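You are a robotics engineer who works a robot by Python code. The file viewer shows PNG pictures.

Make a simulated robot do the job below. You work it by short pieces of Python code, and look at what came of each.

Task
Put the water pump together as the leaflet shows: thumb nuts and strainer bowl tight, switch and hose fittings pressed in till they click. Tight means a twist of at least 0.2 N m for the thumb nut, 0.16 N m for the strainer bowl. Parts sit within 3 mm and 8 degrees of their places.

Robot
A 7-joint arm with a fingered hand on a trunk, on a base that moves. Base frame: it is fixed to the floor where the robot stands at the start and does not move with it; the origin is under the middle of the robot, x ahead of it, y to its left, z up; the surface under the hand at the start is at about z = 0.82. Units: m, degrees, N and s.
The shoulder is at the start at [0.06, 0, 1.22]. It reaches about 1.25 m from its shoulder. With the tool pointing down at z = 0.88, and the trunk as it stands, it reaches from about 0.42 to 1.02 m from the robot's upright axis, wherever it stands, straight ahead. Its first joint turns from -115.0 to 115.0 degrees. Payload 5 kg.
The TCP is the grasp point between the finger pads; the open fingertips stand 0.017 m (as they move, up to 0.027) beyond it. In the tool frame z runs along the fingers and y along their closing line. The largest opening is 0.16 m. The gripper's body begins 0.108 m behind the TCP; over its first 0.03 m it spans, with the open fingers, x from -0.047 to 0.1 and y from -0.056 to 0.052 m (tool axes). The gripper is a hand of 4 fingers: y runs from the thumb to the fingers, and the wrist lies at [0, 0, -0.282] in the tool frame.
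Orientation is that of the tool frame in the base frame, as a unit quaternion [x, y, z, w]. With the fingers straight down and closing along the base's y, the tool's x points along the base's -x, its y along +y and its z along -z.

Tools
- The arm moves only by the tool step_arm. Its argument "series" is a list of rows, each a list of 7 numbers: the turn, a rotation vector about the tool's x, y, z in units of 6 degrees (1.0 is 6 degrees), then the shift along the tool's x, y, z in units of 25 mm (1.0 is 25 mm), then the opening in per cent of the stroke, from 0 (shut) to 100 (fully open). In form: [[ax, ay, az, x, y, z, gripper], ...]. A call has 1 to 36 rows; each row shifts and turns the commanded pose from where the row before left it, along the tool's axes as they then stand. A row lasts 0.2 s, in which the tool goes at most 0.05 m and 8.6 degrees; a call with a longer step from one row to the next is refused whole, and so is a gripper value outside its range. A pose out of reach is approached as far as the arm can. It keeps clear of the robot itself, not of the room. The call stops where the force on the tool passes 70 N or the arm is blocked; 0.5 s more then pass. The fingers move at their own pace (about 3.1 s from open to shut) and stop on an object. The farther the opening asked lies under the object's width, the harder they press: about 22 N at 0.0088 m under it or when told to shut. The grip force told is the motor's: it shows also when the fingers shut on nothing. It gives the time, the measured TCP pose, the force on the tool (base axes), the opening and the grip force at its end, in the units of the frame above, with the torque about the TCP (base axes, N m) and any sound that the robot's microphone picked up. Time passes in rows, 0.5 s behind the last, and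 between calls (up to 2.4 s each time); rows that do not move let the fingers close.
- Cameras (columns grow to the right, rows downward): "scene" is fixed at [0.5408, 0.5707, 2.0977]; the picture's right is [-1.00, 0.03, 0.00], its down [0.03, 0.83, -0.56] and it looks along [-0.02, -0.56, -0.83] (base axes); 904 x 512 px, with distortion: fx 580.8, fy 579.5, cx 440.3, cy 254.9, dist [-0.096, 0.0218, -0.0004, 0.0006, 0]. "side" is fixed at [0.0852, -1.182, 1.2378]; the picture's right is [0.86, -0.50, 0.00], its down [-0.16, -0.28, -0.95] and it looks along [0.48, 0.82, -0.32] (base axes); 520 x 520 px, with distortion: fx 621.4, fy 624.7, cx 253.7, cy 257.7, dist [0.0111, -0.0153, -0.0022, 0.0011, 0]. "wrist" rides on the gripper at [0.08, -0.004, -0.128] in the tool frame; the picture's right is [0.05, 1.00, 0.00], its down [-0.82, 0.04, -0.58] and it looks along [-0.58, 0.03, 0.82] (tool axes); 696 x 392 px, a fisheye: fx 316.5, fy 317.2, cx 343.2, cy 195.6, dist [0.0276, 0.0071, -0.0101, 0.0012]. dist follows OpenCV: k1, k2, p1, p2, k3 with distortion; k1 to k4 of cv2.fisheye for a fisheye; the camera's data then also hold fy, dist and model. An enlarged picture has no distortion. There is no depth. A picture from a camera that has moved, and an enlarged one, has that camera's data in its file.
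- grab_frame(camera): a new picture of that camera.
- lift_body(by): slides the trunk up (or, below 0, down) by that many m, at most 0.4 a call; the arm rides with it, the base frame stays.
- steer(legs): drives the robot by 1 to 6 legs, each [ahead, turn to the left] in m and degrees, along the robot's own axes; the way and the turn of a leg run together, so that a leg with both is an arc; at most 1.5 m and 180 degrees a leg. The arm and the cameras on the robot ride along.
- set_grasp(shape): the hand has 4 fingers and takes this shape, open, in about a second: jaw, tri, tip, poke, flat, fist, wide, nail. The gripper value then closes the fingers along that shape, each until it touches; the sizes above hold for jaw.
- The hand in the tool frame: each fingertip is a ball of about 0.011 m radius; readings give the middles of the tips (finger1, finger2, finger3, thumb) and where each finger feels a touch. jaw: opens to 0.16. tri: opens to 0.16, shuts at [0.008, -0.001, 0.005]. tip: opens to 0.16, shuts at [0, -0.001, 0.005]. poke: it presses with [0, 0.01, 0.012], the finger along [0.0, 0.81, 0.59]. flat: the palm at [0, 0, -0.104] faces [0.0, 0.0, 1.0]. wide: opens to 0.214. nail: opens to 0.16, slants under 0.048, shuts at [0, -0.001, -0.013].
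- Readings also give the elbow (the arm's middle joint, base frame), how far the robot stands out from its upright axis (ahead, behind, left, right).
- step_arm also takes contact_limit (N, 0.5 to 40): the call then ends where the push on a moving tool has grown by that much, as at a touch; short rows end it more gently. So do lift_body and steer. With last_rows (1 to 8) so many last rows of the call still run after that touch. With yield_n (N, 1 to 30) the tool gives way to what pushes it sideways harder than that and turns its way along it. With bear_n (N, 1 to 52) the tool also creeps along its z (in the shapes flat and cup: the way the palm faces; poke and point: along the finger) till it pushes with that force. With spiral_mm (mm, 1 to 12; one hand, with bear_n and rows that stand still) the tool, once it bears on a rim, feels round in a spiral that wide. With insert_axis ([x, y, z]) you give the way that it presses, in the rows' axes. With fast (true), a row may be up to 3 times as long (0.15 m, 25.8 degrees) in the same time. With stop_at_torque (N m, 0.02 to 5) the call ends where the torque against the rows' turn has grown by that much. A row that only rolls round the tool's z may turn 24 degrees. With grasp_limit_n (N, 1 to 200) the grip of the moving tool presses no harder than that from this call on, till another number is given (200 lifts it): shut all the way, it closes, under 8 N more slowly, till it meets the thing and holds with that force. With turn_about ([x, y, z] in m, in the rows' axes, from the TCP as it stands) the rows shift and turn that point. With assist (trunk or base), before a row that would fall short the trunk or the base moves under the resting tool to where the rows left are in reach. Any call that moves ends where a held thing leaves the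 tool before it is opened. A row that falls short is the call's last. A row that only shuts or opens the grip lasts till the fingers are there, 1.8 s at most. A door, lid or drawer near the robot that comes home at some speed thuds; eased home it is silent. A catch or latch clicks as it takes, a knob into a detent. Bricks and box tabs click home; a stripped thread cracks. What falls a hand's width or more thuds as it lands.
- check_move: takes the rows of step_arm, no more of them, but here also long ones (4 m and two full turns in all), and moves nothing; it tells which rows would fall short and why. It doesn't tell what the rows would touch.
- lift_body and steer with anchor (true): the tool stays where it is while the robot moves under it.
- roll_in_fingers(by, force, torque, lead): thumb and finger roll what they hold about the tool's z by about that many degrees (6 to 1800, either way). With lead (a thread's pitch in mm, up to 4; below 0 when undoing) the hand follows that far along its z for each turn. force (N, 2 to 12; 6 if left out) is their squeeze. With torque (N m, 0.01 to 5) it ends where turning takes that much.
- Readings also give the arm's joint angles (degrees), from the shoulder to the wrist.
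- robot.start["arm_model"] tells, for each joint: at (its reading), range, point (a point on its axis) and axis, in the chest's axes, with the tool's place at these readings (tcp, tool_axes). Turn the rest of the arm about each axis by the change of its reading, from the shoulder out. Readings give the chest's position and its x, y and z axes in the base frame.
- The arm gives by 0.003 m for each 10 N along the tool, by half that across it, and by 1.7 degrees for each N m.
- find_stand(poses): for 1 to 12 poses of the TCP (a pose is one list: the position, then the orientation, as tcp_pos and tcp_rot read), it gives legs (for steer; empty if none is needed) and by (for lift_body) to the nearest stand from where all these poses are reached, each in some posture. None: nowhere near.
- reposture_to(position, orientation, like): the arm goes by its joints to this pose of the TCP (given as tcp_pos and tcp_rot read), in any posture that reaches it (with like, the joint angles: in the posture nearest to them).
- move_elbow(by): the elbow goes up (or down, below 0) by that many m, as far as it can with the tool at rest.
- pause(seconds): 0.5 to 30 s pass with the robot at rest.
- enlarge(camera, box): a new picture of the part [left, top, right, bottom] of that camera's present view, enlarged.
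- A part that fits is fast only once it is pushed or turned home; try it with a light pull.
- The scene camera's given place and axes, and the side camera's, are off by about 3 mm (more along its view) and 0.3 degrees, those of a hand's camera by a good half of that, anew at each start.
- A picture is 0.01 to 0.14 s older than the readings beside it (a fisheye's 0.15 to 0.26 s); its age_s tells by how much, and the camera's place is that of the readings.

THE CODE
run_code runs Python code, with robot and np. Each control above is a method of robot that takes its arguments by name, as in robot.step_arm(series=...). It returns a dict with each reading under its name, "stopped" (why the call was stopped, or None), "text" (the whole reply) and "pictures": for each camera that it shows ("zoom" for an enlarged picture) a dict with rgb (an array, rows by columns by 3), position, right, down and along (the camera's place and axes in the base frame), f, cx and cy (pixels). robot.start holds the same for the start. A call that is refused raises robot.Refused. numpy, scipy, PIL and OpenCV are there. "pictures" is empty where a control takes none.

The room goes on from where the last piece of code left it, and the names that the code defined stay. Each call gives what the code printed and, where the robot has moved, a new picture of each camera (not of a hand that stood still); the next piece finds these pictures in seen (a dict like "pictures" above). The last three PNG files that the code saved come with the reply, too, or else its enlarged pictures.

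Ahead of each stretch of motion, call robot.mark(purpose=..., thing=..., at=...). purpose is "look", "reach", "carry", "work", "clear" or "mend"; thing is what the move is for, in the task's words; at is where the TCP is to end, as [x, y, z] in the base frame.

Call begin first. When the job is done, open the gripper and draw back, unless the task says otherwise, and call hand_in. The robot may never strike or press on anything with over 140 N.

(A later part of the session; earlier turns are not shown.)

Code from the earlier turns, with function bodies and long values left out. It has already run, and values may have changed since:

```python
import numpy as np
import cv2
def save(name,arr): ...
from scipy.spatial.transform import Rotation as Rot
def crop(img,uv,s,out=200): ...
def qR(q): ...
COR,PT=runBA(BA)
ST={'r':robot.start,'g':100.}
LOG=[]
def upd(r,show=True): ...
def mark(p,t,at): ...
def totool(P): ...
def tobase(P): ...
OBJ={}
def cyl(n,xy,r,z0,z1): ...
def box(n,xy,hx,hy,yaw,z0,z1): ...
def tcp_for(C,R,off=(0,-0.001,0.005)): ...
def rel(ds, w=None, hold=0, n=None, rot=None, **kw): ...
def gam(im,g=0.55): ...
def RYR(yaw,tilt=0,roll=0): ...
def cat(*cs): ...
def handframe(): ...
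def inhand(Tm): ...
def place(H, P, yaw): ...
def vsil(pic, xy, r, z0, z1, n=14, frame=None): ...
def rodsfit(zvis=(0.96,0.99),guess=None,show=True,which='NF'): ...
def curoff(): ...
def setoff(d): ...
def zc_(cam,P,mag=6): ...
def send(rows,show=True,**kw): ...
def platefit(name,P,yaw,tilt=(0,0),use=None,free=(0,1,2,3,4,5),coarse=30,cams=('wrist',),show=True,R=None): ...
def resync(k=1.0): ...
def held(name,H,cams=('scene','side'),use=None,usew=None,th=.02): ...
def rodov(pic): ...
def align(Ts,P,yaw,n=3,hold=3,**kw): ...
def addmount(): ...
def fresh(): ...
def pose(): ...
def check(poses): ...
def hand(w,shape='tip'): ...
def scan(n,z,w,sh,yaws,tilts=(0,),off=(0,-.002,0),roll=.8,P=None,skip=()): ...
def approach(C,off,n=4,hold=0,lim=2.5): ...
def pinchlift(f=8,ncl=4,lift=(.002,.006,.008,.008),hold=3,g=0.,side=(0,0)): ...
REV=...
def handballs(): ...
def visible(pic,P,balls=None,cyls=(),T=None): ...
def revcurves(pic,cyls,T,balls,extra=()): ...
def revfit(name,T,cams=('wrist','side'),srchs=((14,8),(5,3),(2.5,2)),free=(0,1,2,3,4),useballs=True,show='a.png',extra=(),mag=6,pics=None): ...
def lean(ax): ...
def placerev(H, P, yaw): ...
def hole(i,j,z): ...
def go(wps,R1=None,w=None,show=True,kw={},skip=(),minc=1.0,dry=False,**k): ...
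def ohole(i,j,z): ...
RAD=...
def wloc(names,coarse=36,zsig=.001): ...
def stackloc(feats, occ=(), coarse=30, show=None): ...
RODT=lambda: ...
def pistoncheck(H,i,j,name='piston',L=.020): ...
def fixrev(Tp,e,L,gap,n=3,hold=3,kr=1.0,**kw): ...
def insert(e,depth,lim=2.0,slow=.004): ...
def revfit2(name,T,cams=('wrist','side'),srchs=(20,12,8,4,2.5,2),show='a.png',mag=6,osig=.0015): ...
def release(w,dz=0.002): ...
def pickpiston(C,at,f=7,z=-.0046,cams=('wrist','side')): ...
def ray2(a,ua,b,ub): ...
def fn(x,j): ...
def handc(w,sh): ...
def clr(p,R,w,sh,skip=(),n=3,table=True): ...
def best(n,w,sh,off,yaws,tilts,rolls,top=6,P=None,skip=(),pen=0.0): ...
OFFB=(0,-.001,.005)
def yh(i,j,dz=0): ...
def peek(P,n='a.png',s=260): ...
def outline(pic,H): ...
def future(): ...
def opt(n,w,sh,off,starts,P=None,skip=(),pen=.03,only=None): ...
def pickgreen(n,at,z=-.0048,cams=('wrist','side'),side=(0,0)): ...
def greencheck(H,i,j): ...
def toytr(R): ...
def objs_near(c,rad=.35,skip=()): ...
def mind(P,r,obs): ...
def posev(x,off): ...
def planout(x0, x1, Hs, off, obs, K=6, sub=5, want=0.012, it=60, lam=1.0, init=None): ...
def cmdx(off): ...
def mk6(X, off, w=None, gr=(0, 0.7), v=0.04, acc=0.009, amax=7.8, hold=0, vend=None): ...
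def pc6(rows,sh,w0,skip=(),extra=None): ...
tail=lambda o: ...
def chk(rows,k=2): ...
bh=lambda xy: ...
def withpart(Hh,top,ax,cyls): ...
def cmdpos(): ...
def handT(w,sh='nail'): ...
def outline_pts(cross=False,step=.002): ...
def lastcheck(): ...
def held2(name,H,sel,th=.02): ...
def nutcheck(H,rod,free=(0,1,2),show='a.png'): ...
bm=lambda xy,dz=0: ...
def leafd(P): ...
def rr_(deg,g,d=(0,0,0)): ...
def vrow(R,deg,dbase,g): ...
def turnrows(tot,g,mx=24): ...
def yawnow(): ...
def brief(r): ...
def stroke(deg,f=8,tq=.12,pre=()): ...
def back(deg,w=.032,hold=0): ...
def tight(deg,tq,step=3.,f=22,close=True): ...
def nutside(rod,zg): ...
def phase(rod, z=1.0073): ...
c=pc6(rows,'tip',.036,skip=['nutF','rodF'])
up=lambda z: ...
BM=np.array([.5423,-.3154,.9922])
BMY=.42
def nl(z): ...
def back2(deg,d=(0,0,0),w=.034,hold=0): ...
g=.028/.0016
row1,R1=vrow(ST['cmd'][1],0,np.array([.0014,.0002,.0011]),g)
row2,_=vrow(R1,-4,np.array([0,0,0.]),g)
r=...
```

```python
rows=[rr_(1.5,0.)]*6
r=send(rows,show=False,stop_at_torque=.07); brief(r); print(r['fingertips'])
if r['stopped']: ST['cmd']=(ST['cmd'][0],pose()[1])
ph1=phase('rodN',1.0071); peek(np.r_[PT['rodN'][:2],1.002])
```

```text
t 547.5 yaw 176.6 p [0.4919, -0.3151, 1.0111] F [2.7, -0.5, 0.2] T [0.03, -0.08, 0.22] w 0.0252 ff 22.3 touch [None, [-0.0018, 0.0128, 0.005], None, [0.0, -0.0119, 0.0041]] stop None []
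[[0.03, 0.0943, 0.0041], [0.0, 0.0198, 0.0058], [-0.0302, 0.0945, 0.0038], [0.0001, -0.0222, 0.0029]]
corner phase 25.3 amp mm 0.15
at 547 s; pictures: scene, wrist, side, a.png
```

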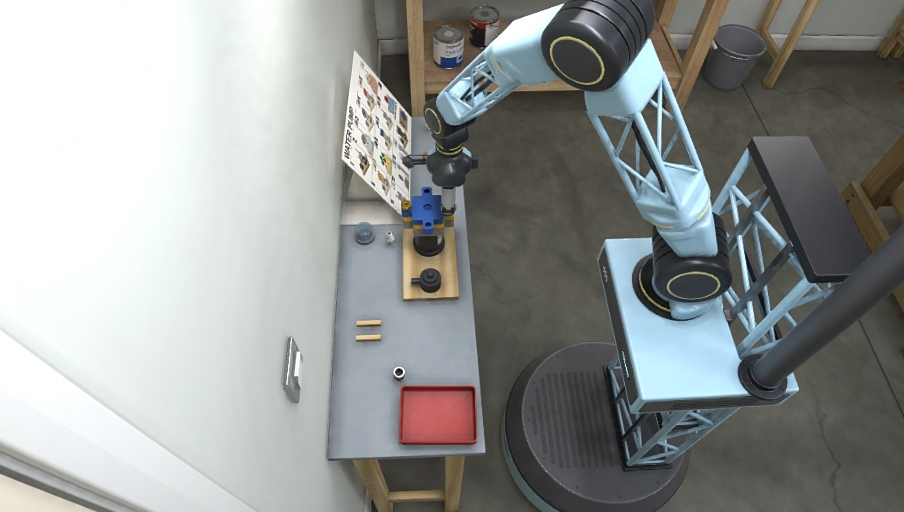

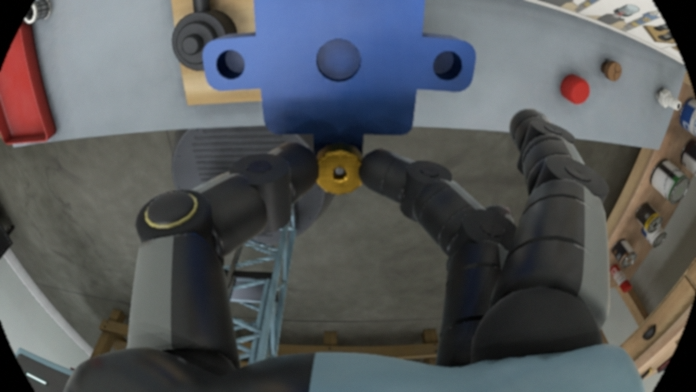

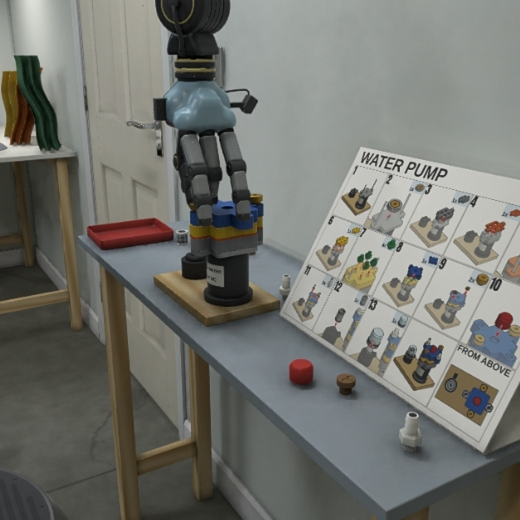

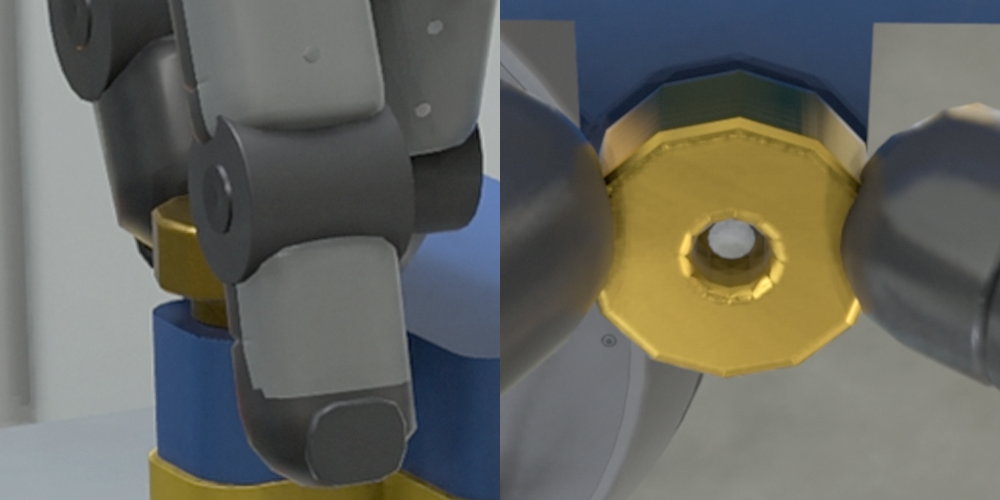

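```python
rows=[rr_(1.6,0.)]*6
r=send(rows,show=False,stop_at_torque=.08); brief(r); print(r['fingertips'])
if r['stopped']: ST['cmd']=(ST['cmd'][0],pose()[1])
ph1=phase('rodN',1.0071); peek(np.r_[PT['rodN'][:2],1.002])
```

```text
t 548.8 yaw 166.9 p [0.4957, -0.3155, 1.0117] F [7.0, -3.4, 0.0] T [0.01, -0.02, 0.16] w 0.0242 ff 21.8 touch [None, [-0.0038, 0.0136, 0.0053], None, [-0.0016, -0.0111, 0.0041]] stop None []
[[0.03, 0.0943, 0.0041], [0.0, 0.0198, 0.0058], [-0.0302, 0.0945, 0.0038], [0.0001, -0.0211, 0.0032]]
corner phase 25.2 amp mm 0.16
at 549 s; pictures: scene, wrist, side, a.png
```

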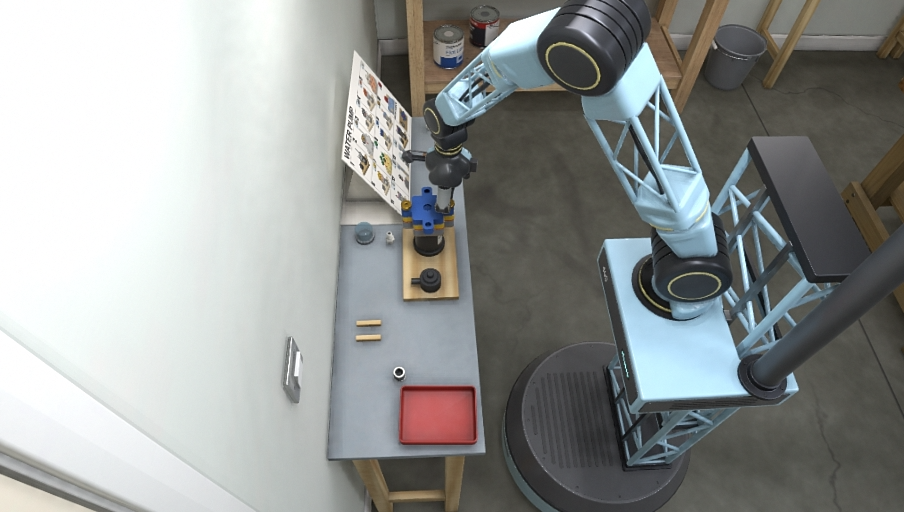

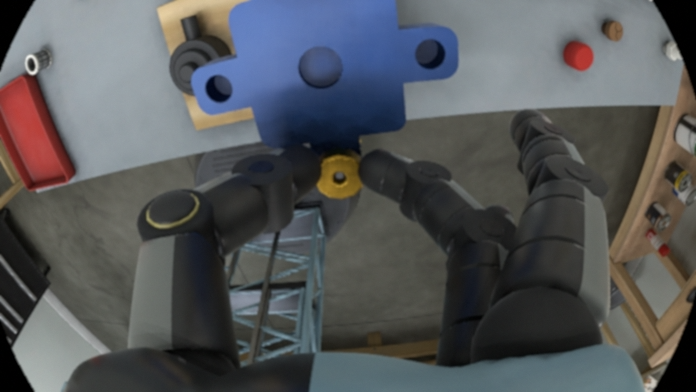

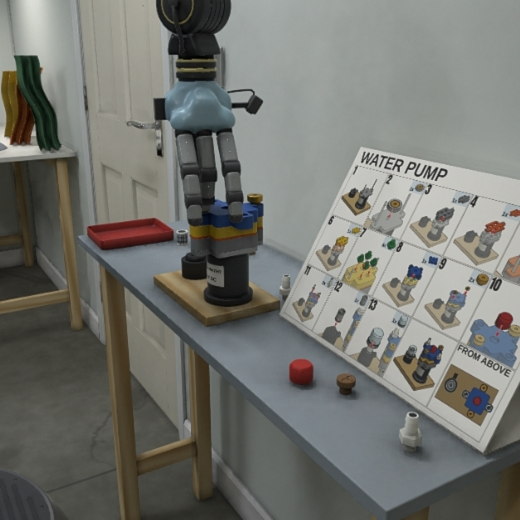

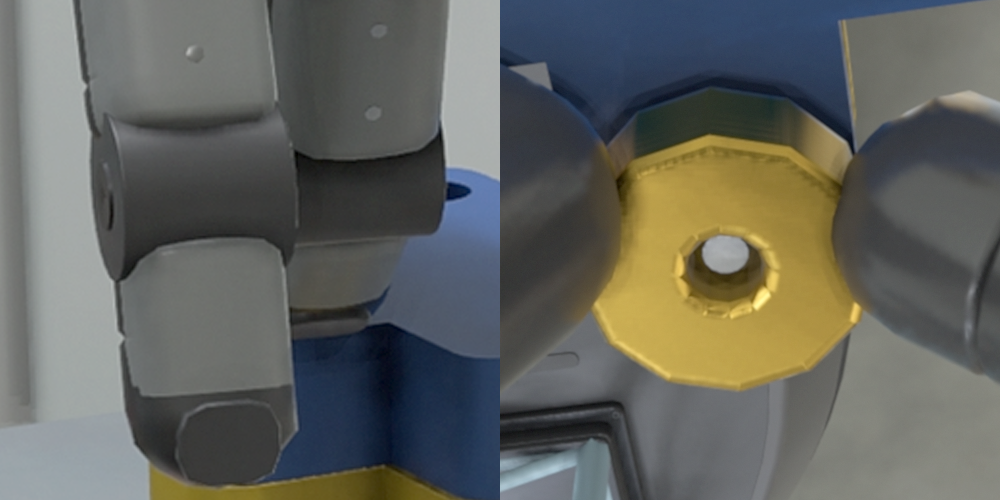

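```python
print(toytr(ST['cmd'][1]),ST['cmd'][0])
r=back2(33,(-.0002,0,0),w=.031); 
r=send([[0,0,0,0,0,0,0.]],show=False,grasp_limit_n=200); brief(r); print(r['fingertips'])
if abs(r['force'][2])<3:
    rows=[rr_(a,0.) for a in (4,6,6,6,5)]
    r=send(rows,show=False,stop_at_torque=.29); brief(r); print(r['fingertips'])
    if r['stopped']: ST['cmd']=(ST['cmd'][0],pose()[1])
    ph1=phase('rodN',1.0071); peek(np.r_[PT['rodN'][:2],1.002])
```

```text
[166.4   0.    0. ] [ 0.4916 -0.3146  1.0109]
t 552.2 yaw -160.2 p [0.4903, -0.3156, 1.0109] F [-0.6, 1.2, 0.4] T [-0.02, 0.01, 0.01] w 0.0318 ff 0.2 touch [None, [0.0008, 0.0128, 0.0041], None, [-0.0018, -0.0128, 0.0035]] stop None []
t 553.1 yaw -160.7 p [0.4915, -0.3165, 1.011] F [0.1, -1.1, 0.2] T [0.0, 0.01, -0.07] w 0.0266 ff 22.4 touch [None, [0.0013, 0.0136, 0.004], None, [-0.0015, -0.0128, 0.0029]] stop None []
[[0.0297, 0.106, -0.0021], [0.0002, 0.0204, 0.0037], [-0.03, 0.1076, -0.0021], [-0.0003, -0.0221, 0.0033]]
t 554.5 yaw 172.8 p [0.4912, -0.3155, 1.0098] F [-1.2, -2.7, 0.2] T [-0.01, -0.01, 0.27] w 0.0264 ff 21.5 touch [None, [-0.0008, 0.0126, 0.0036], None, [0.0009, -0.0131, 0.003]] stop None []
[[0.03, 0.0938, 0.0044], [0.0002, 0.0204, 0.0037], [-0.03, 0.0951, 0.0051], [-0.0007, -0.0219, 0.0025]]
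corner phase 18.4 amp mm 0.17
at 554 s; pictures: scene, wrist, side, a.png
```

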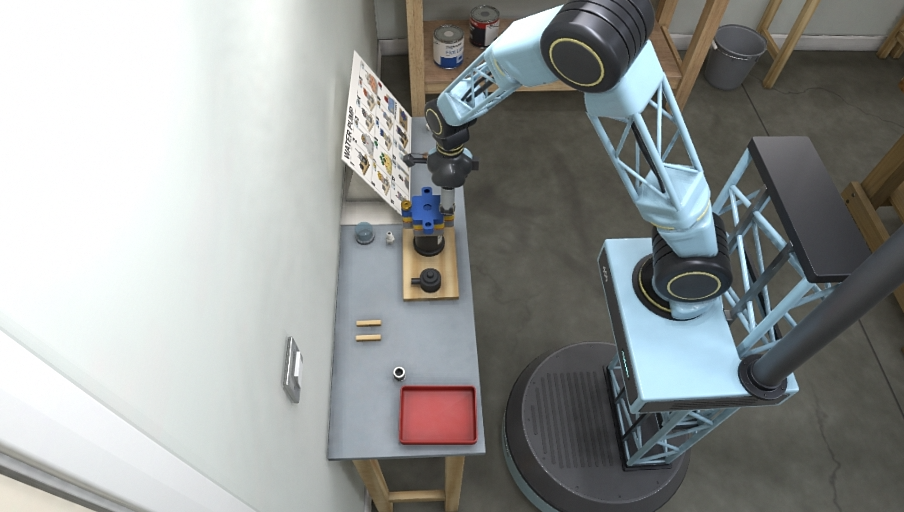

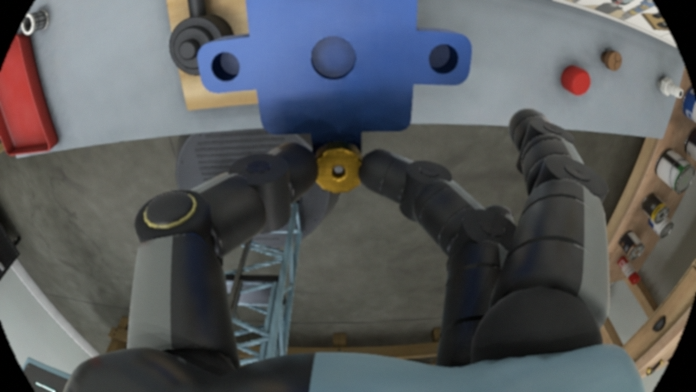

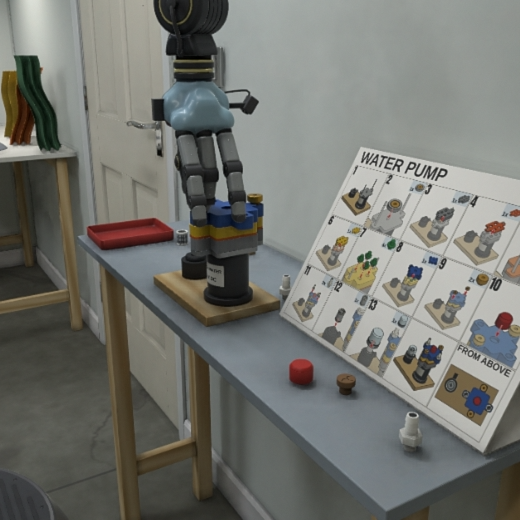

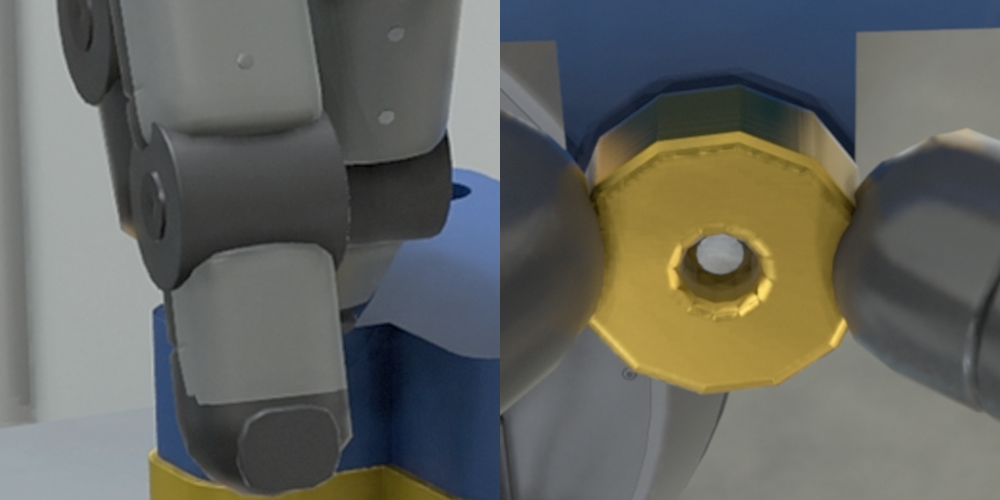

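```python
OBJ['nutN']=[]; cyl('nutN',PT['rodN'],.013,.9923,1.0073)
OBJ['blue']=[]; box('blue',BM,.038,.038,BMY,.972,.9923); box('blue',BM,.064,.013,BMY,.972,.9923); box('blue',BM,.013,.066,BMY,.972,.9923)
Tr=revfit('red',(PT['red'],np.eye(3)),cams=('scene','side'),srchs=((6,4),(3,2),(2,2)),free=(0,1,2),show='a.png',useballs=False)
z=zc_('side',PT['red']-[0,0,.012],6); z2=robot.enlarge(camera='side',box=[440,270,520,380])['pictures']['zoom']
save('b.png',np.hstack([gam(crop(z['rgb'],(260,260),240,600),.7),cv2.resize(z2['rgb'],(int(600*z2['rgb'].shape[1]/z2['rgb'].shape[0]),600))]))
P=PT['red']-[0,0,.008]
for y in (-140,-150,-160,-170,-180,-190,-200,-210):
    R=RYR(y); print(y,clr(tcp_for(P,R,OFFB),R,.046,'tip',skip=['red']),clr(tcp_for(P,R,OFFB),R,.032,'tip+',skip=['red']))
P=BM+[0,0,.015]
for y in (-120,-130,-140,-150,-160,-180):
    R=RYR(y); print(y,clr(tcp_for(P,R,OFFB),R,.044,'tip+',skip=['red','blue']))
```

```text
red top [ 0.5057 -0.5864  0.8469] lean xy deg [0. 0.] q 0.39 views 2 in tool [ 47.3 266.2 166.3]
-140 [(-11.2, 'leaflet'), (0.4, 'brown'), (6.2, 'table')] [(-11.5, 'leaflet'), (6.1, 'brown'), (6.2, 'table')]
-150 [(-5.0, 'leaflet'), (-0.0, 'brown'), (6.2, 'table')] [(-5.0, 'leaflet'), (5.8, 'brown'), (6.2, 'table')]
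-160 [(2.3, 'brown'), (6.2, 'table'), (9.7, 'leaflet')] [(6.2, 'table'), (7.5, 'brown'), (8.2, 'leaflet')]
-170 [(6.2, 'table'), (6.8, 'brown'), (26.3, 'leaflet')] [(6.2, 'table'), (10.8, 'brown'), (22.0, 'leaflet')]
-180 [(6.2, 'table'), (12.6, 'brown'), (36.8, 'fitA')] [(6.2, 'table'), (15.3, 'brown'), (36.2, 'leaflet')]
-190 [(6.2, 'table'), (19.0, 'brown'), (34.5, 'fitA')] [(6.2, 'table'), (20.4, 'brown'), (34.5, 'fitA')]
-200 [(6.2, 'table'), (25.3, 'brown'), (43.3, 'fitA')] [(6.2, 'table'), (25.7, 'brown'), (43.3, 'fitA')]
-210 [(6.2, 'table'), (31.4, 'brown'), (49.2, 'leaflet')] [(6.2, 'table'), (30.9, 'brown'), (52.4, 'leaflet')]
-120 [(3.1, 'nutF'), (3.4, 'nutN'), (13.7, 'rodF')]
-130 [(9.0, 'nutF'), (9.2, 'nutN'), (19.4, 'rodF')]
-140 [(15.0, 'nutF'), (15.1, 'nutN'), (23.1, 'yellow')]
-150 [(20.8, 'nutF'), (21.0, 'nutN'), (23.1, 'yellow')]
-160 [(23.1, 'yellow'), (26.4, 'nutF'), (26.7, 'nutN')]
-180 [(23.1, 'yellow'), (35.6, 'nutF'), (37.3, 'nutN')]
at 554 s; pictures: a.png, b.png
```

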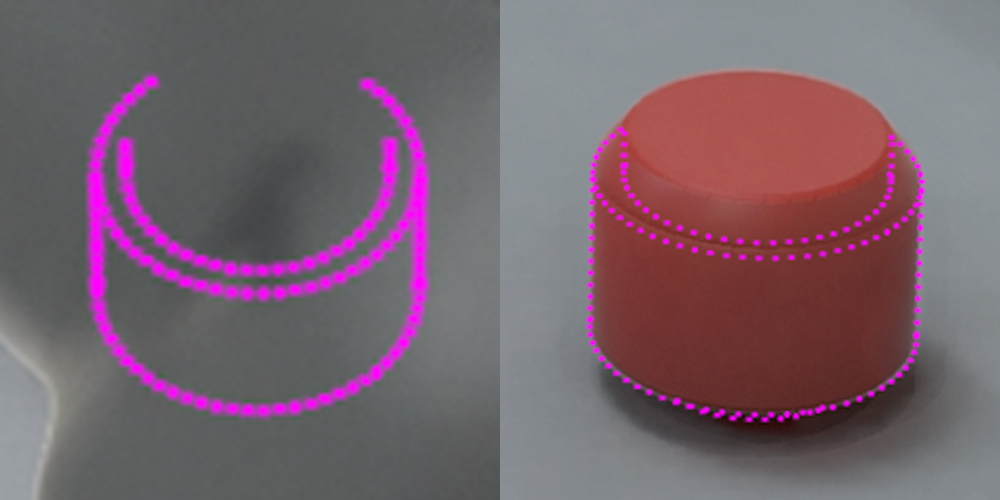

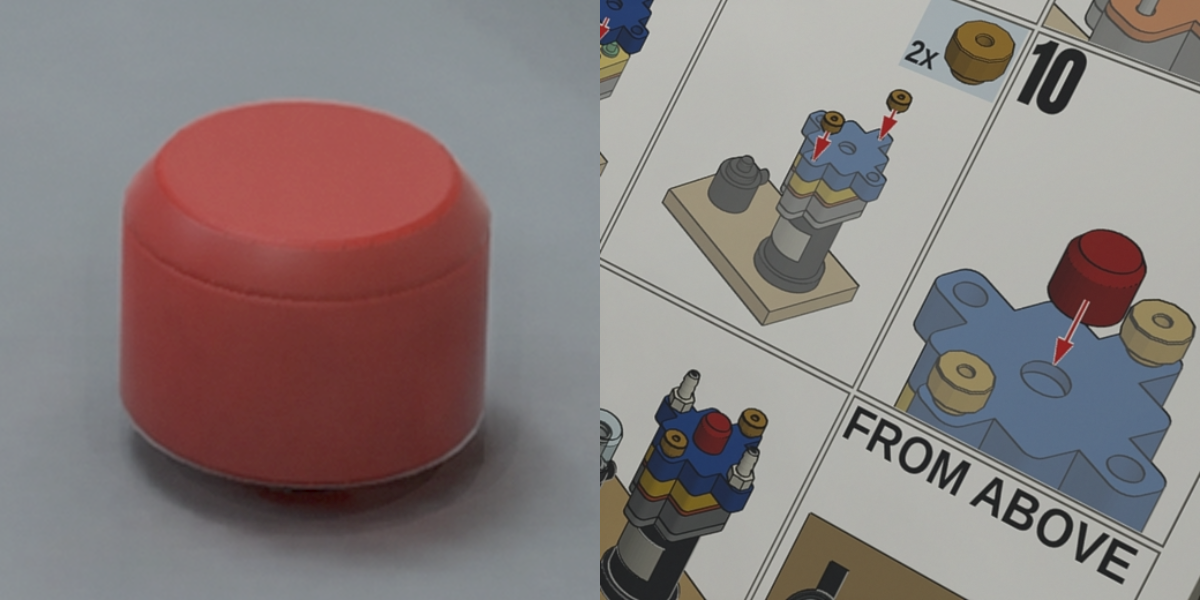

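```python
mark('clear','thumb nut',ST['cmd'][0]+[0,0,.03])
r=send([[0,0,0,0,0,0,.034/.0016]],show=False); brief(r)
ST['cmd']=(cmdpos(),ST['cmd'][1])
x0=cmdx((0,0,0)); x0[3]=(x0[3]-360) if x0[3]>0 else x0[3]; print(x0)
yw=-188; R=RYR(yw); pg=PT['red']-[0,0,.0018]-R@[0,-.0014,0]
X=[x0,np.r_[x0[:2],x0[2]+.022,x0[3],0,0],np.r_[.485,-.37,1.045,yw,0,0],np.r_[.497,-.50,.98,yw,0,0],np.r_[pg[0],pg[1]+.004,pg[2]+.06,yw,0,0],np.r_[pg+[0,0,.022],yw,0,0]]
rows=mk6(X,(0,0,0),w=.046,gr=(.2,.6),hold=3); print(len(rows),pc6(rows[2:3],'tip',.034,skip=['nutN','rodN','blue']),pc6(rows,'tip',.034,skip=['nutN','rodN']))
print(robot.check_move(series=rows)['text'][:200])
```

```text
t 555.6 yaw 172.7 p [0.4923, -0.3146, 1.0094] F [0.4, 0.4, -0.4] T [0.01, 0.01, 0.02] w 0.0343 ff 0.0 touch None stop None []
[   0.4913   -0.315     1.011  -187.6      -0.        0.    ]
17 [(26.7, 'yellow', 0), (44.2, 'orange', 0), (47.2, 'grey', 0), (63.0, 'cam', 0), (67.2, 'flange', 0)] [(7.2, 'blue', 0), (11.5, 'red', 13), (24.9, 'brown', 13), (26.4, 'yellow', 0), (29.4, 'table', 13), (39.0, 'fitA', 13)]
every row is in reach
fingertips at the last pose, as now bent (base frame): [[0.524, -0.683, 0.863], [0.504, -0.61, 0.862], [0.464, -0.676, 0.862], [0.51, -0.56, 0.863]]
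at 556 s; pictures: scene, wrist, side
```

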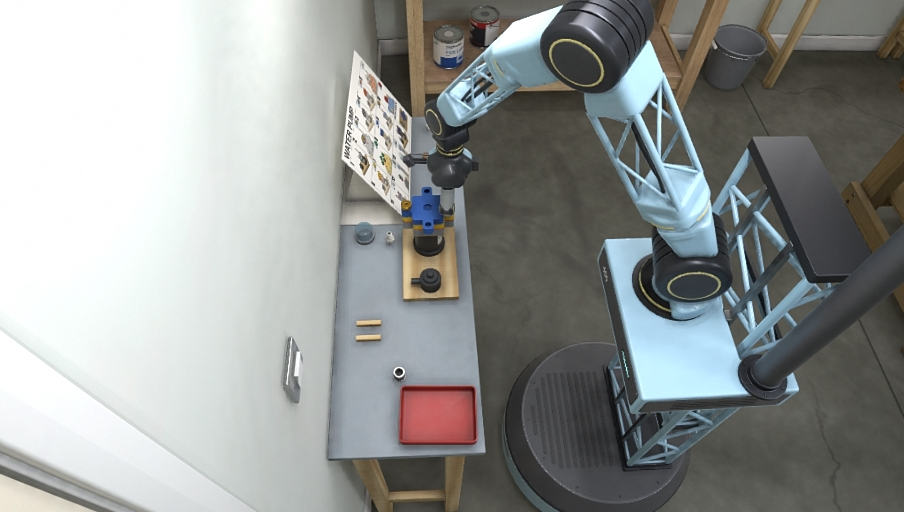

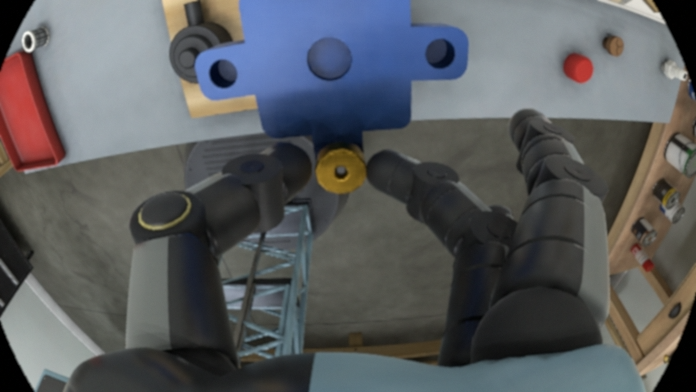

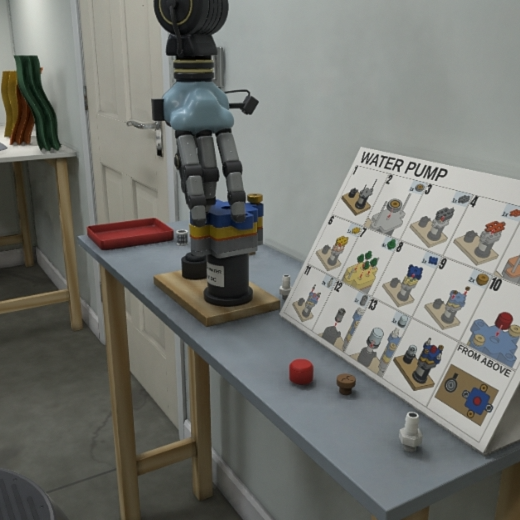

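```python
print(pc6(rows,'tip',.034,skip=['rodN']),pc6(rows,'tip+',.034,skip=['rodN']))
c=pc6(rows,'tip',.034,skip=['rodN']); assert c[0][0]>1.5
mark('reach','switch',pg)
r=send(rows)
RAD['red']=.013
wloc(['red','fitA'])
print('red in tool',totool(PT['red'])); peek(PT['red'])
```

```text
[(1.5, 'nutN', 0), (7.2, 'blue', 0), (11.5, 'red', 13), (24.9, 'brown', 13), (26.4, 'yellow', 0), (29.4, 'table', 13)] [(1.5, 'nutN', 0), (7.2, 'blue', 0), (7.3, 'red', 13), (26.4, 'yellow', 0), (26.5, 'brown', 13), (29.4, 'table', 13)]
Traceback (most recent call last):
  File "code231", line 2, in <module>
    c=pc6(rows,'tip',.034,skip=['rodN']); assert c[0][0]>1.5
                                                 ^^^^^^^^^^^
AssertionError
at 556 s; pictures: none, as the robot has not moved
```

```python
mark('reach','switch',pg)
r=send(rows)
RAD['red']=.013
wloc(['red','fitA'])
print('red in tool',totool(PT['red'])); peek(PT['red'])
```

```text
t 559.1 p [ 0.5065 -0.5857  0.8659] ypr [172.12   0.14   0.16] F [0.7, -1.0, 0.5] T [-0.03, -0.02, 0.0] w 0.0461 ff 0.1 stop None
    mean force: [0.32, 0.0, -0.04]
    fingertips: [[0.0299, 0.122, -0.0128], [0.0, 0.0342, 0.0064], [-0.0299, 0.1249, -0.0159], [0.0001, -0.0369, 0.004]]
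    joint angles: [36.9, 55.2, -23.4, 90.4, 30.0, 40.6, 23.6]
    joints allow a turn about the tool's z of: [170.0, -260.0]
    meas-cmd mm [0.2 0.2 0. ] cmd ypr [172.   0.   0.]
  no red 0.53
wloc ['fitA'] [ 1.9  0.4 -0.1] res [0. 0.]
true-cmd [-1.8 -0.2  0.2]
red in tool [ 0.0017 -0.0019  0.0204]
at 559 s; pictures: scene, wrist, side, a.png
```

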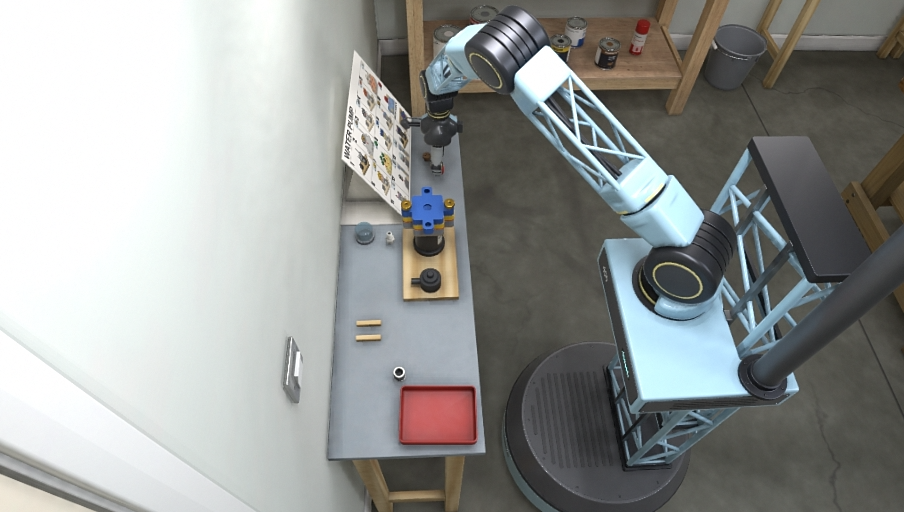

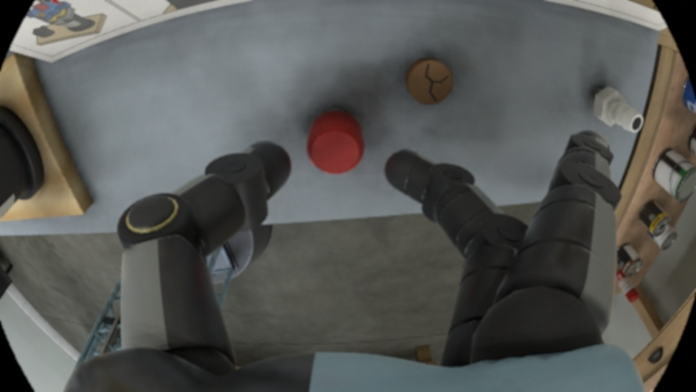

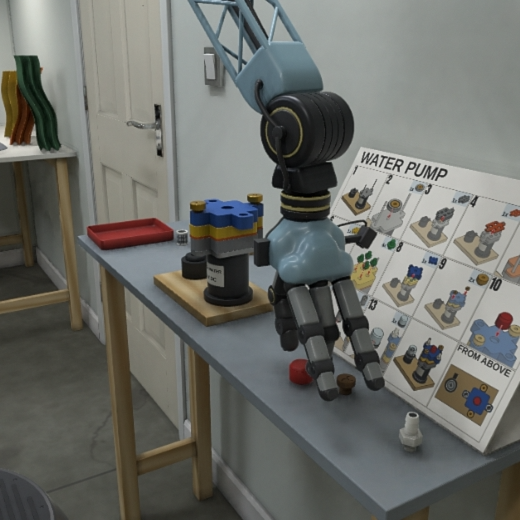

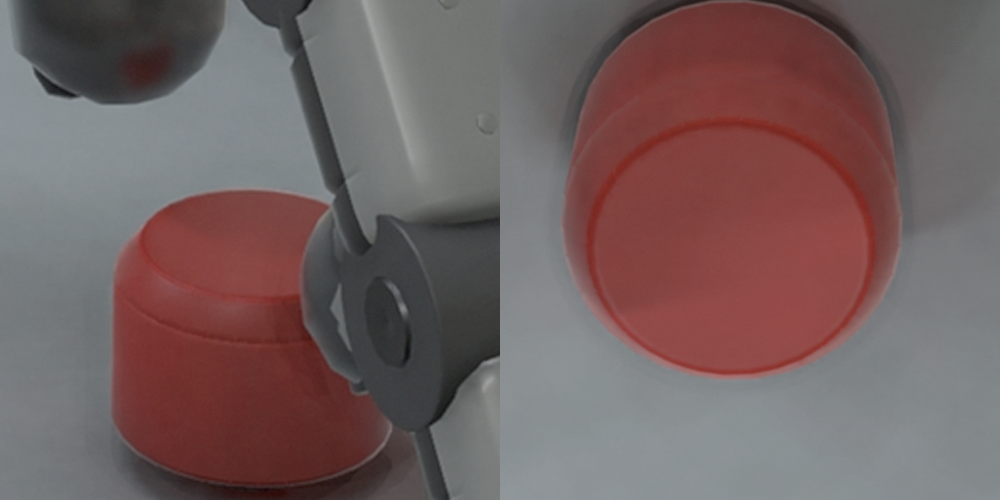

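```python
REV['red']=[(0.013,-.0015,0),(0.016,-.022,-.004),(0.01,-.026,-.022)]
Tw=revfit('red',(PT['red'],np.eye(3)),cams=('wrist',),srchs=((16,10),(5,3),(2.5,2)),free=(0,1),show='a.png')
Tw2=revfit('red',Tw,cams=('wrist',),srchs=((5,3),(2.5,2)),free=(0,1,2),show=None)
Tsd=revfit('red',(PT['red'],np.eye(3)),cams=('side',),srchs=((6,4),(3,2),(2,2)),free=(0,2),show='b.png')
print(pose()[0],ST['cmd'][0])
```

```text
red top [ 0.5071 -0.584   0.8457] lean xy deg [0. 0.] q 0.72 views 1 in tool [ 2.1 -2.5 20.4]
red top [ 0.5071 -0.584   0.8458] lean xy deg [0. 0.] q 0.73 views 1 in tool [ 2.2 -2.5 20.3]
red top [ 0.5072 -0.5845  0.8455] lean xy deg [0. 0.] q 0.9 views 1 in tool [ 2.3 -2.  20.6]
[ 0.5046 -0.5861  0.8661] [ 0.5063 -0.5859  0.8659]
at 559 s; pictures: a.png, b.png
```

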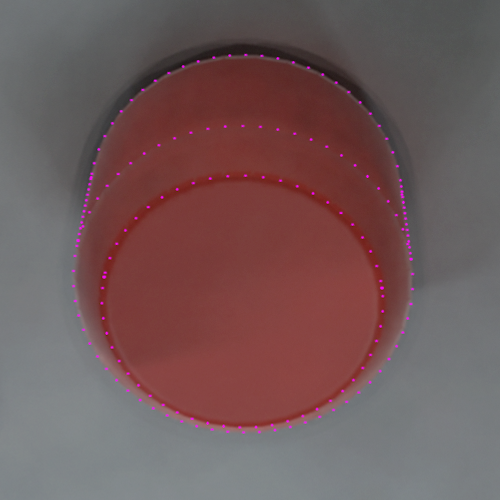

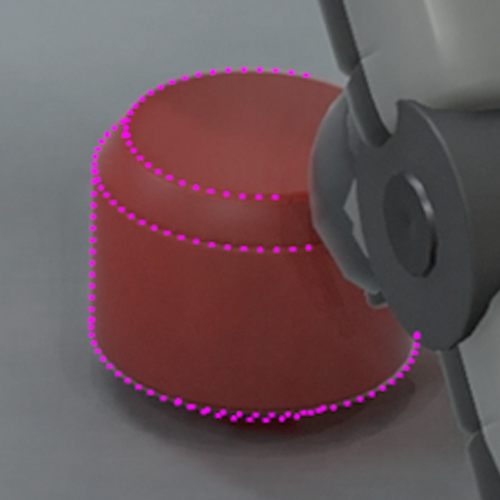

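```python
R=ST['cmd'][1]; d=R@np.array([.0019,-.0009,.0224])
r=rel([(d*[1,1,0]+[0,0,-.010],2),((0,0,d[2]+.012),2),((0,0,-.002),1)],w=.042,hold=2)
Tw=revfit('red',(np.array([.5071,-.5841,.8457]),np.eye(3)),cams=('wrist',),srchs=((16,10),(5,3),(2.5,2)),free=(0,1,2),show='a.png')
```

```text
t 560.6 p [ 0.5093 -0.5856  0.8438] ypr [172.06   0.03   0.07] F [0.0, -0.3, 0.4] T [-0.01, -0.04, -0.01] w 0.0408 ff 0.1 stop None
    mean force: [-0.04, -0.48, -0.11]
    fingertips: [[0.0299, 0.122, -0.0128], [-0.0003, 0.0311, 0.0063], [-0.0298, 0.1203, -0.0114], [0.0002, -0.0339, 0.0054]]
    joint angles: [37.2, 57.2, -22.6, 89.6, 30.6, 39.3, 23.5]
    joints allow a turn about the tool's z of: [170.0, -260.0]
    meas-cmd mm [ 0.9 -0.3  0.3] cmd ypr [172.   0.   0.]
red top [ 0.5086 -0.584   0.8462] lean xy deg [0. 0.] q 0.73 views 1 in tool [-0.9 -1.4 -2.5]
at 561 s; pictures: scene, wrist, side, a.png
```

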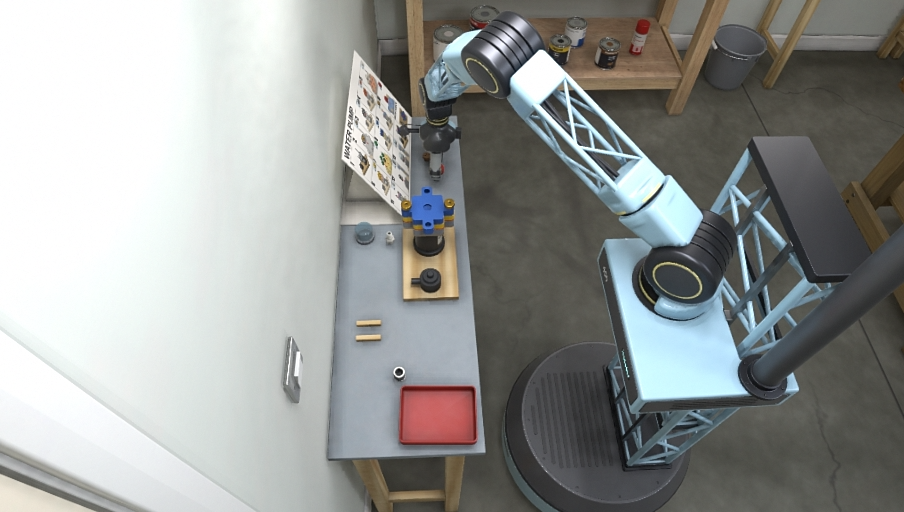

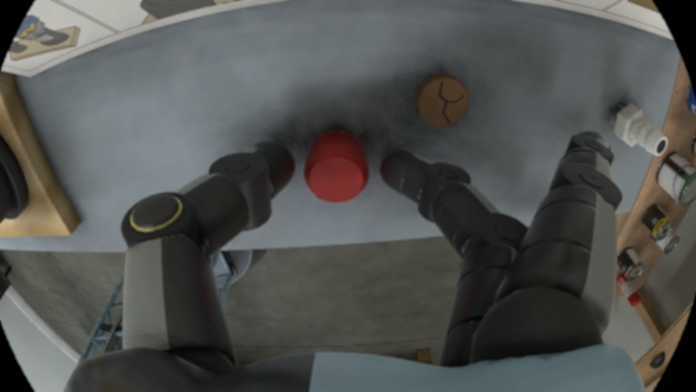

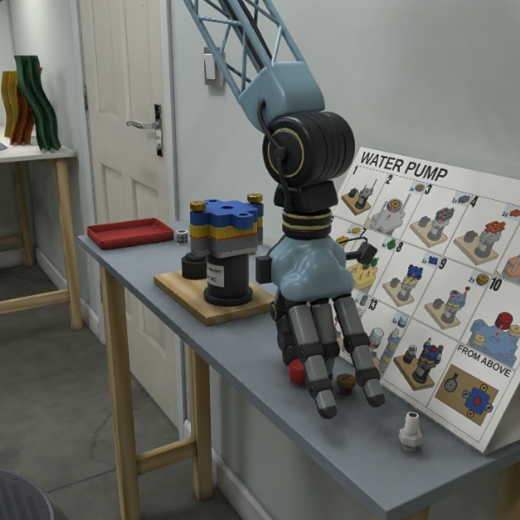

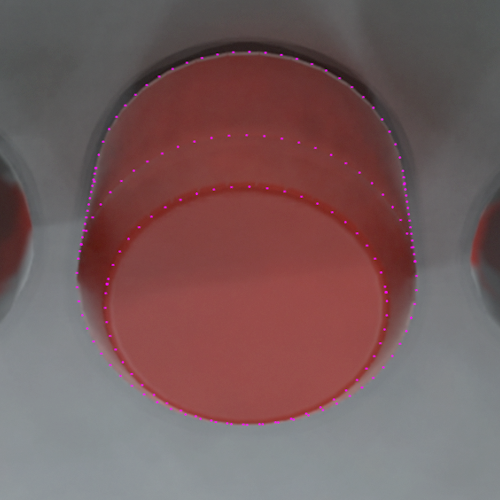

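```python
mark('carry','switch',BM+[0,0,.03])
R=ST['cmd'][1]
up=lambda z,g=0.: [0,0,0]+[float(v) for v in R.T@np.array([0,0,z])/.025]+[g]
rows=[[0,0,0,-.0005/.025,0,0,.036/.0016]]+[up(-.00003)]*5+[up(z) for z in(.002,.005,.008,.010)]+[up(0)]*3
r=send(rows,grasp_limit_n=10)
OBJ['red']=[]
p,R=pose()
Tw=revfit('red',(tobase([-.0004,-.0014,-.0025]),np.eye(3)),cams=('wrist',),srchs=((16,10),(5,3),(2.5,2)),free=(0,1,2,3,4),show='a.png')
peek(Tw[0]-[0,0,.01],'b.png')
```

```text
t 564.4 p [ 0.5086 -0.5848  0.8681] ypr [172.08   0.15   0.19] F [0.2, 0.1, 0.3] T [0.01, 0.02, -0.01] w 0.0275 ff 9.9 stop None
    mean force: [-0.05, -0.23, 0.33]
    fingertips: [[0.0299, 0.1015, 0.0019], [0.0001, 0.0238, 0.0057], [-0.0302, 0.0956, 0.0054], [0.0001, -0.0261, 0.0047]]
    touch: [-, [-0.0027, 0.0161, 0.0057], -, [-0.0019, -0.0155, 0.0033]]
    joint angles: [36.7, 55.1, -23.3, 90.4, 29.9, 40.6, 23.8]
    joints allow a turn about the tool's z of: [170.0, -260.0]
    meas-cmd mm [ 0.8  0.4 -0.3] cmd ypr [172.   0.   0.]
red top [ 0.5061 -0.5837  0.8691] lean xy deg [-1.01  0.9 ] q 0.79 views 1 in tool [-2.6 -0.8 -1. ]
at 564 s; pictures: scene, wrist, side, a.png, b.png
```

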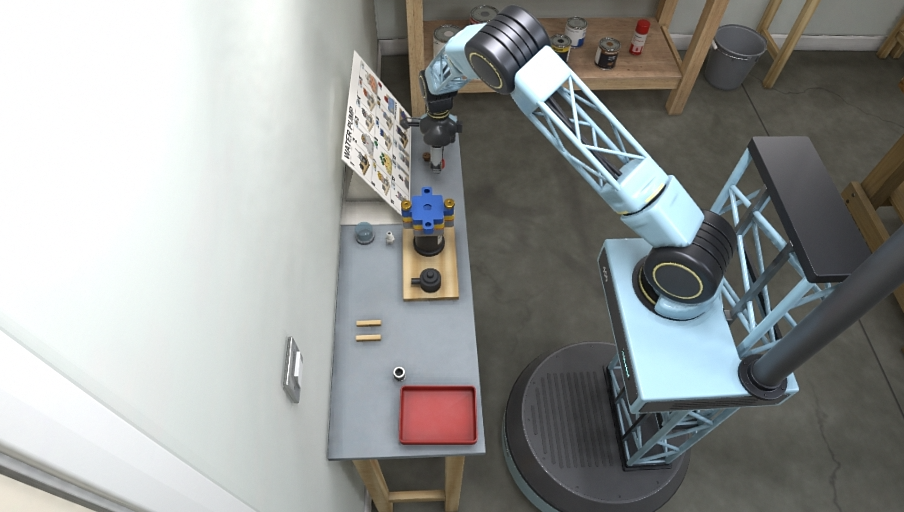

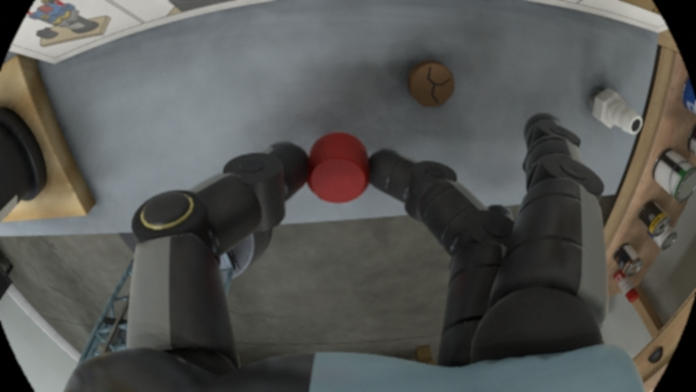

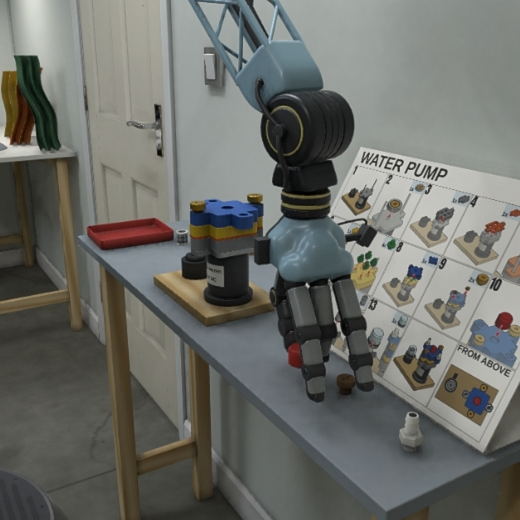

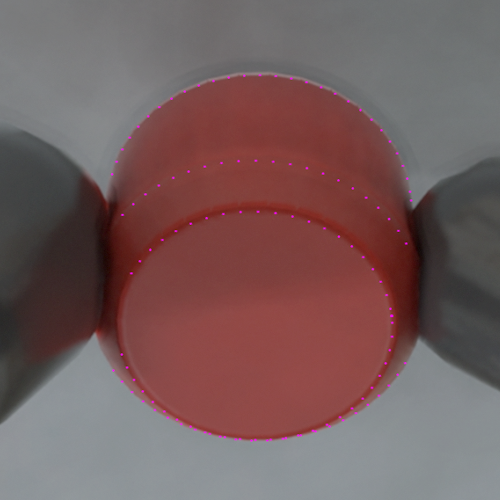

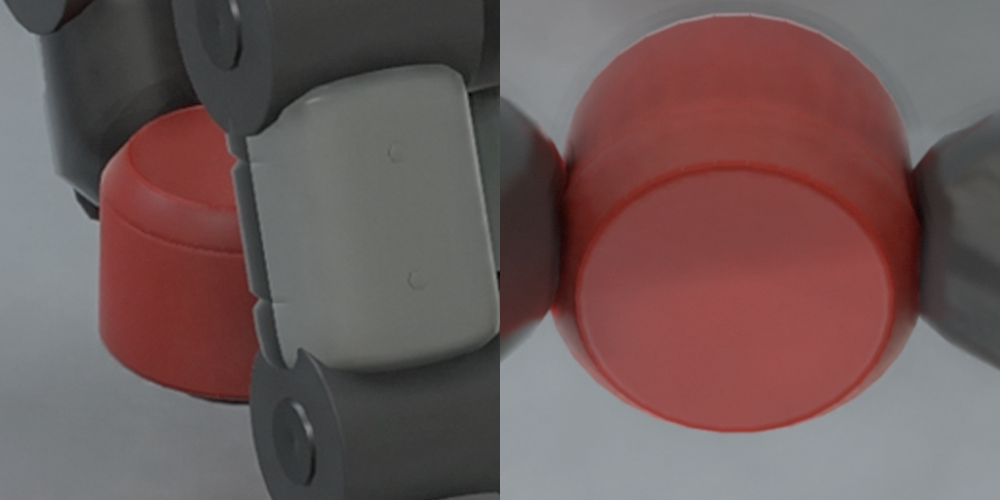

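```python
r=robot.pause(seconds=.5); upd(r,False); print(r['clock'],r['touch'],r['grip_width'],r['finger_force'],r['fingertips'])
Tw=revfit('red',(tobase([-.0026,-.0008,-.001]),np.eye(3)),cams=('wrist',),srchs=((16,10),(5,3),(2.5,2)),free=(0,1,2,3,4),show='a.png')
```

```text
564.9 [None, [-0.0027, 0.0152, 0.0061], None, [-0.0021, -0.016, 0.0041]] 0.0275 10.2 [[0.0299, 0.1015, 0.0019], [0.0001, 0.0238, 0.0057], [-0.0302, 0.0956, 0.0054], [0.0001, -0.0261, 0.0047]]
red top [ 0.5061 -0.5837  0.8691] lean xy deg [-0.98  0.9 ] q 0.79 views 1 in tool [-2.5 -0.8 -1.2]
at 565 s; pictures: scene, wrist, side, a.png
```

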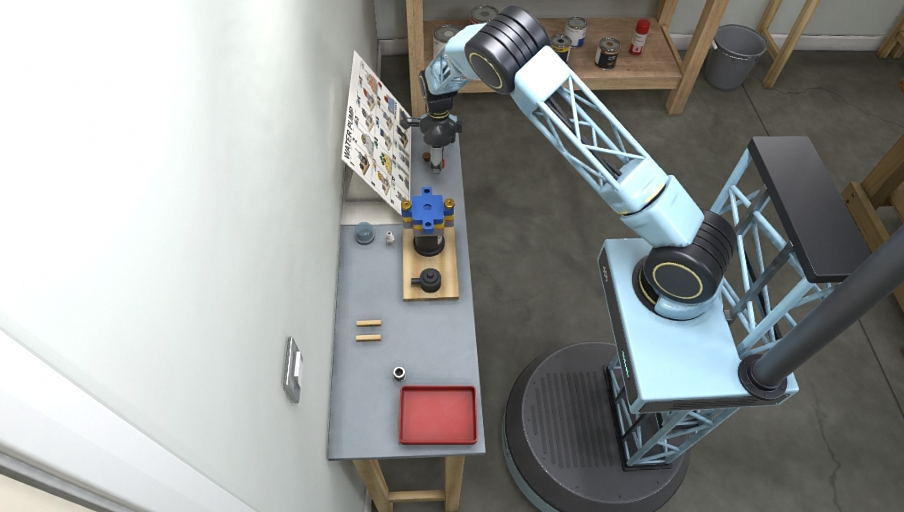

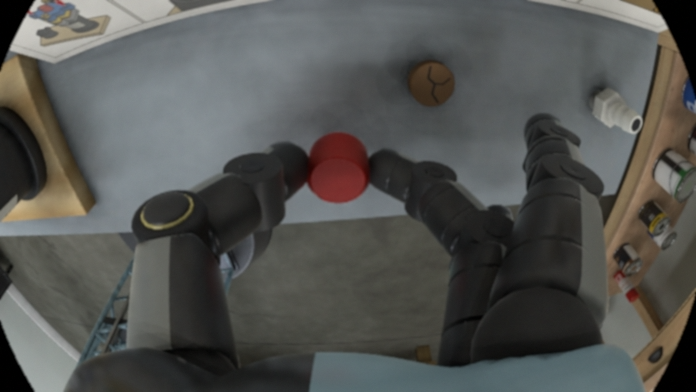

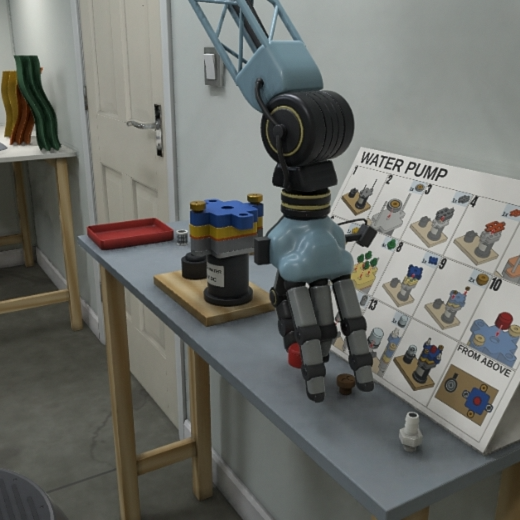

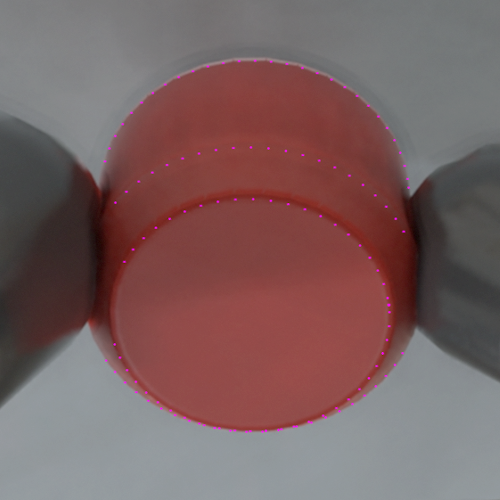

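```python
Hr=inhand(Tw); off=Hr[0]; x0=cmdx(off); x0[3]=x0[3]-360 if x0[3]>0 else x0[3]; print(x0)
tg=BM+[0,0,.026+.004]
X=[x0,np.r_[.508,-.56,.94,-184,0,0],np.r_[.525,-.45,1.045,-165,0,0],np.r_[tg[0],tg[1]-.02,tg[2]+.018,-143,0,0],np.r_[tg,-140,0,0]]
rows=mk6(X,off,hold=3,vend=(.004,.006)); c=pc6(rows,'tip+',.0275); print(len(rows),c)
# part clearance
p,R=ST['cmd']; m=1
obs=objs_near(BM)
for rw in rows[:-8]:
    p=p+R@np.array(rw[3:6])*.025; R=R@Rot.from_rotvec(np.radians(np.array(rw[:3])*6)).as_matrix(); c_=p+R@off-[0,0,.013]
    m=min(m,mind(c_[None],np.array([.02]),obs)[0])
print('part',m)
assert c[0][0]>5 and m>.004
r=send(rows)
peek(BM+[0,0,.01],'b.png')
```

```text
[   0.5054   -0.5841    0.8695 -188.       -0.        0.    ]
20 [(11.7, 'blue', 16), (14.7, 'nutF', 16), (19.6, 'nutN', 16), (25.3, 'rodF', 16), (30.3, 'rodN', 16), (30.8, 'brown', 0)]
part 0.015349303934850251
t 569.0 p [ 0.5442 -0.3142  1.0209] ypr [-139.97    0.13    0.04] F [0.1, 0.4, -0.1] T [0.02, 0.02, 0.02] w 0.0275 ff 10.3 stop None
    mean force: [0.18, -0.05, -0.18]
    fingertips: [[0.0299, 0.1015, 0.0019], [0.0001, 0.0238, 0.0057], [-0.0302, 0.0956, 0.0054], [0.0001, -0.0261, 0.0047]]
    touch: [-, [-0.0019, 0.0164, 0.0068], -, [-0.0025, -0.0153, 0.0048]]
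    joint angles: [18.1, 28.3, -18.2, 116.1, 14.2, 37.6, 4.4]
    joints allow a turn about the tool's z of: [210.0, -240.0]
    meas-cmd mm [-0.5  0.2 -0.1] cmd ypr [-140.    0.    0.]
at 569 s; pictures: scene, wrist, side, b.png
```

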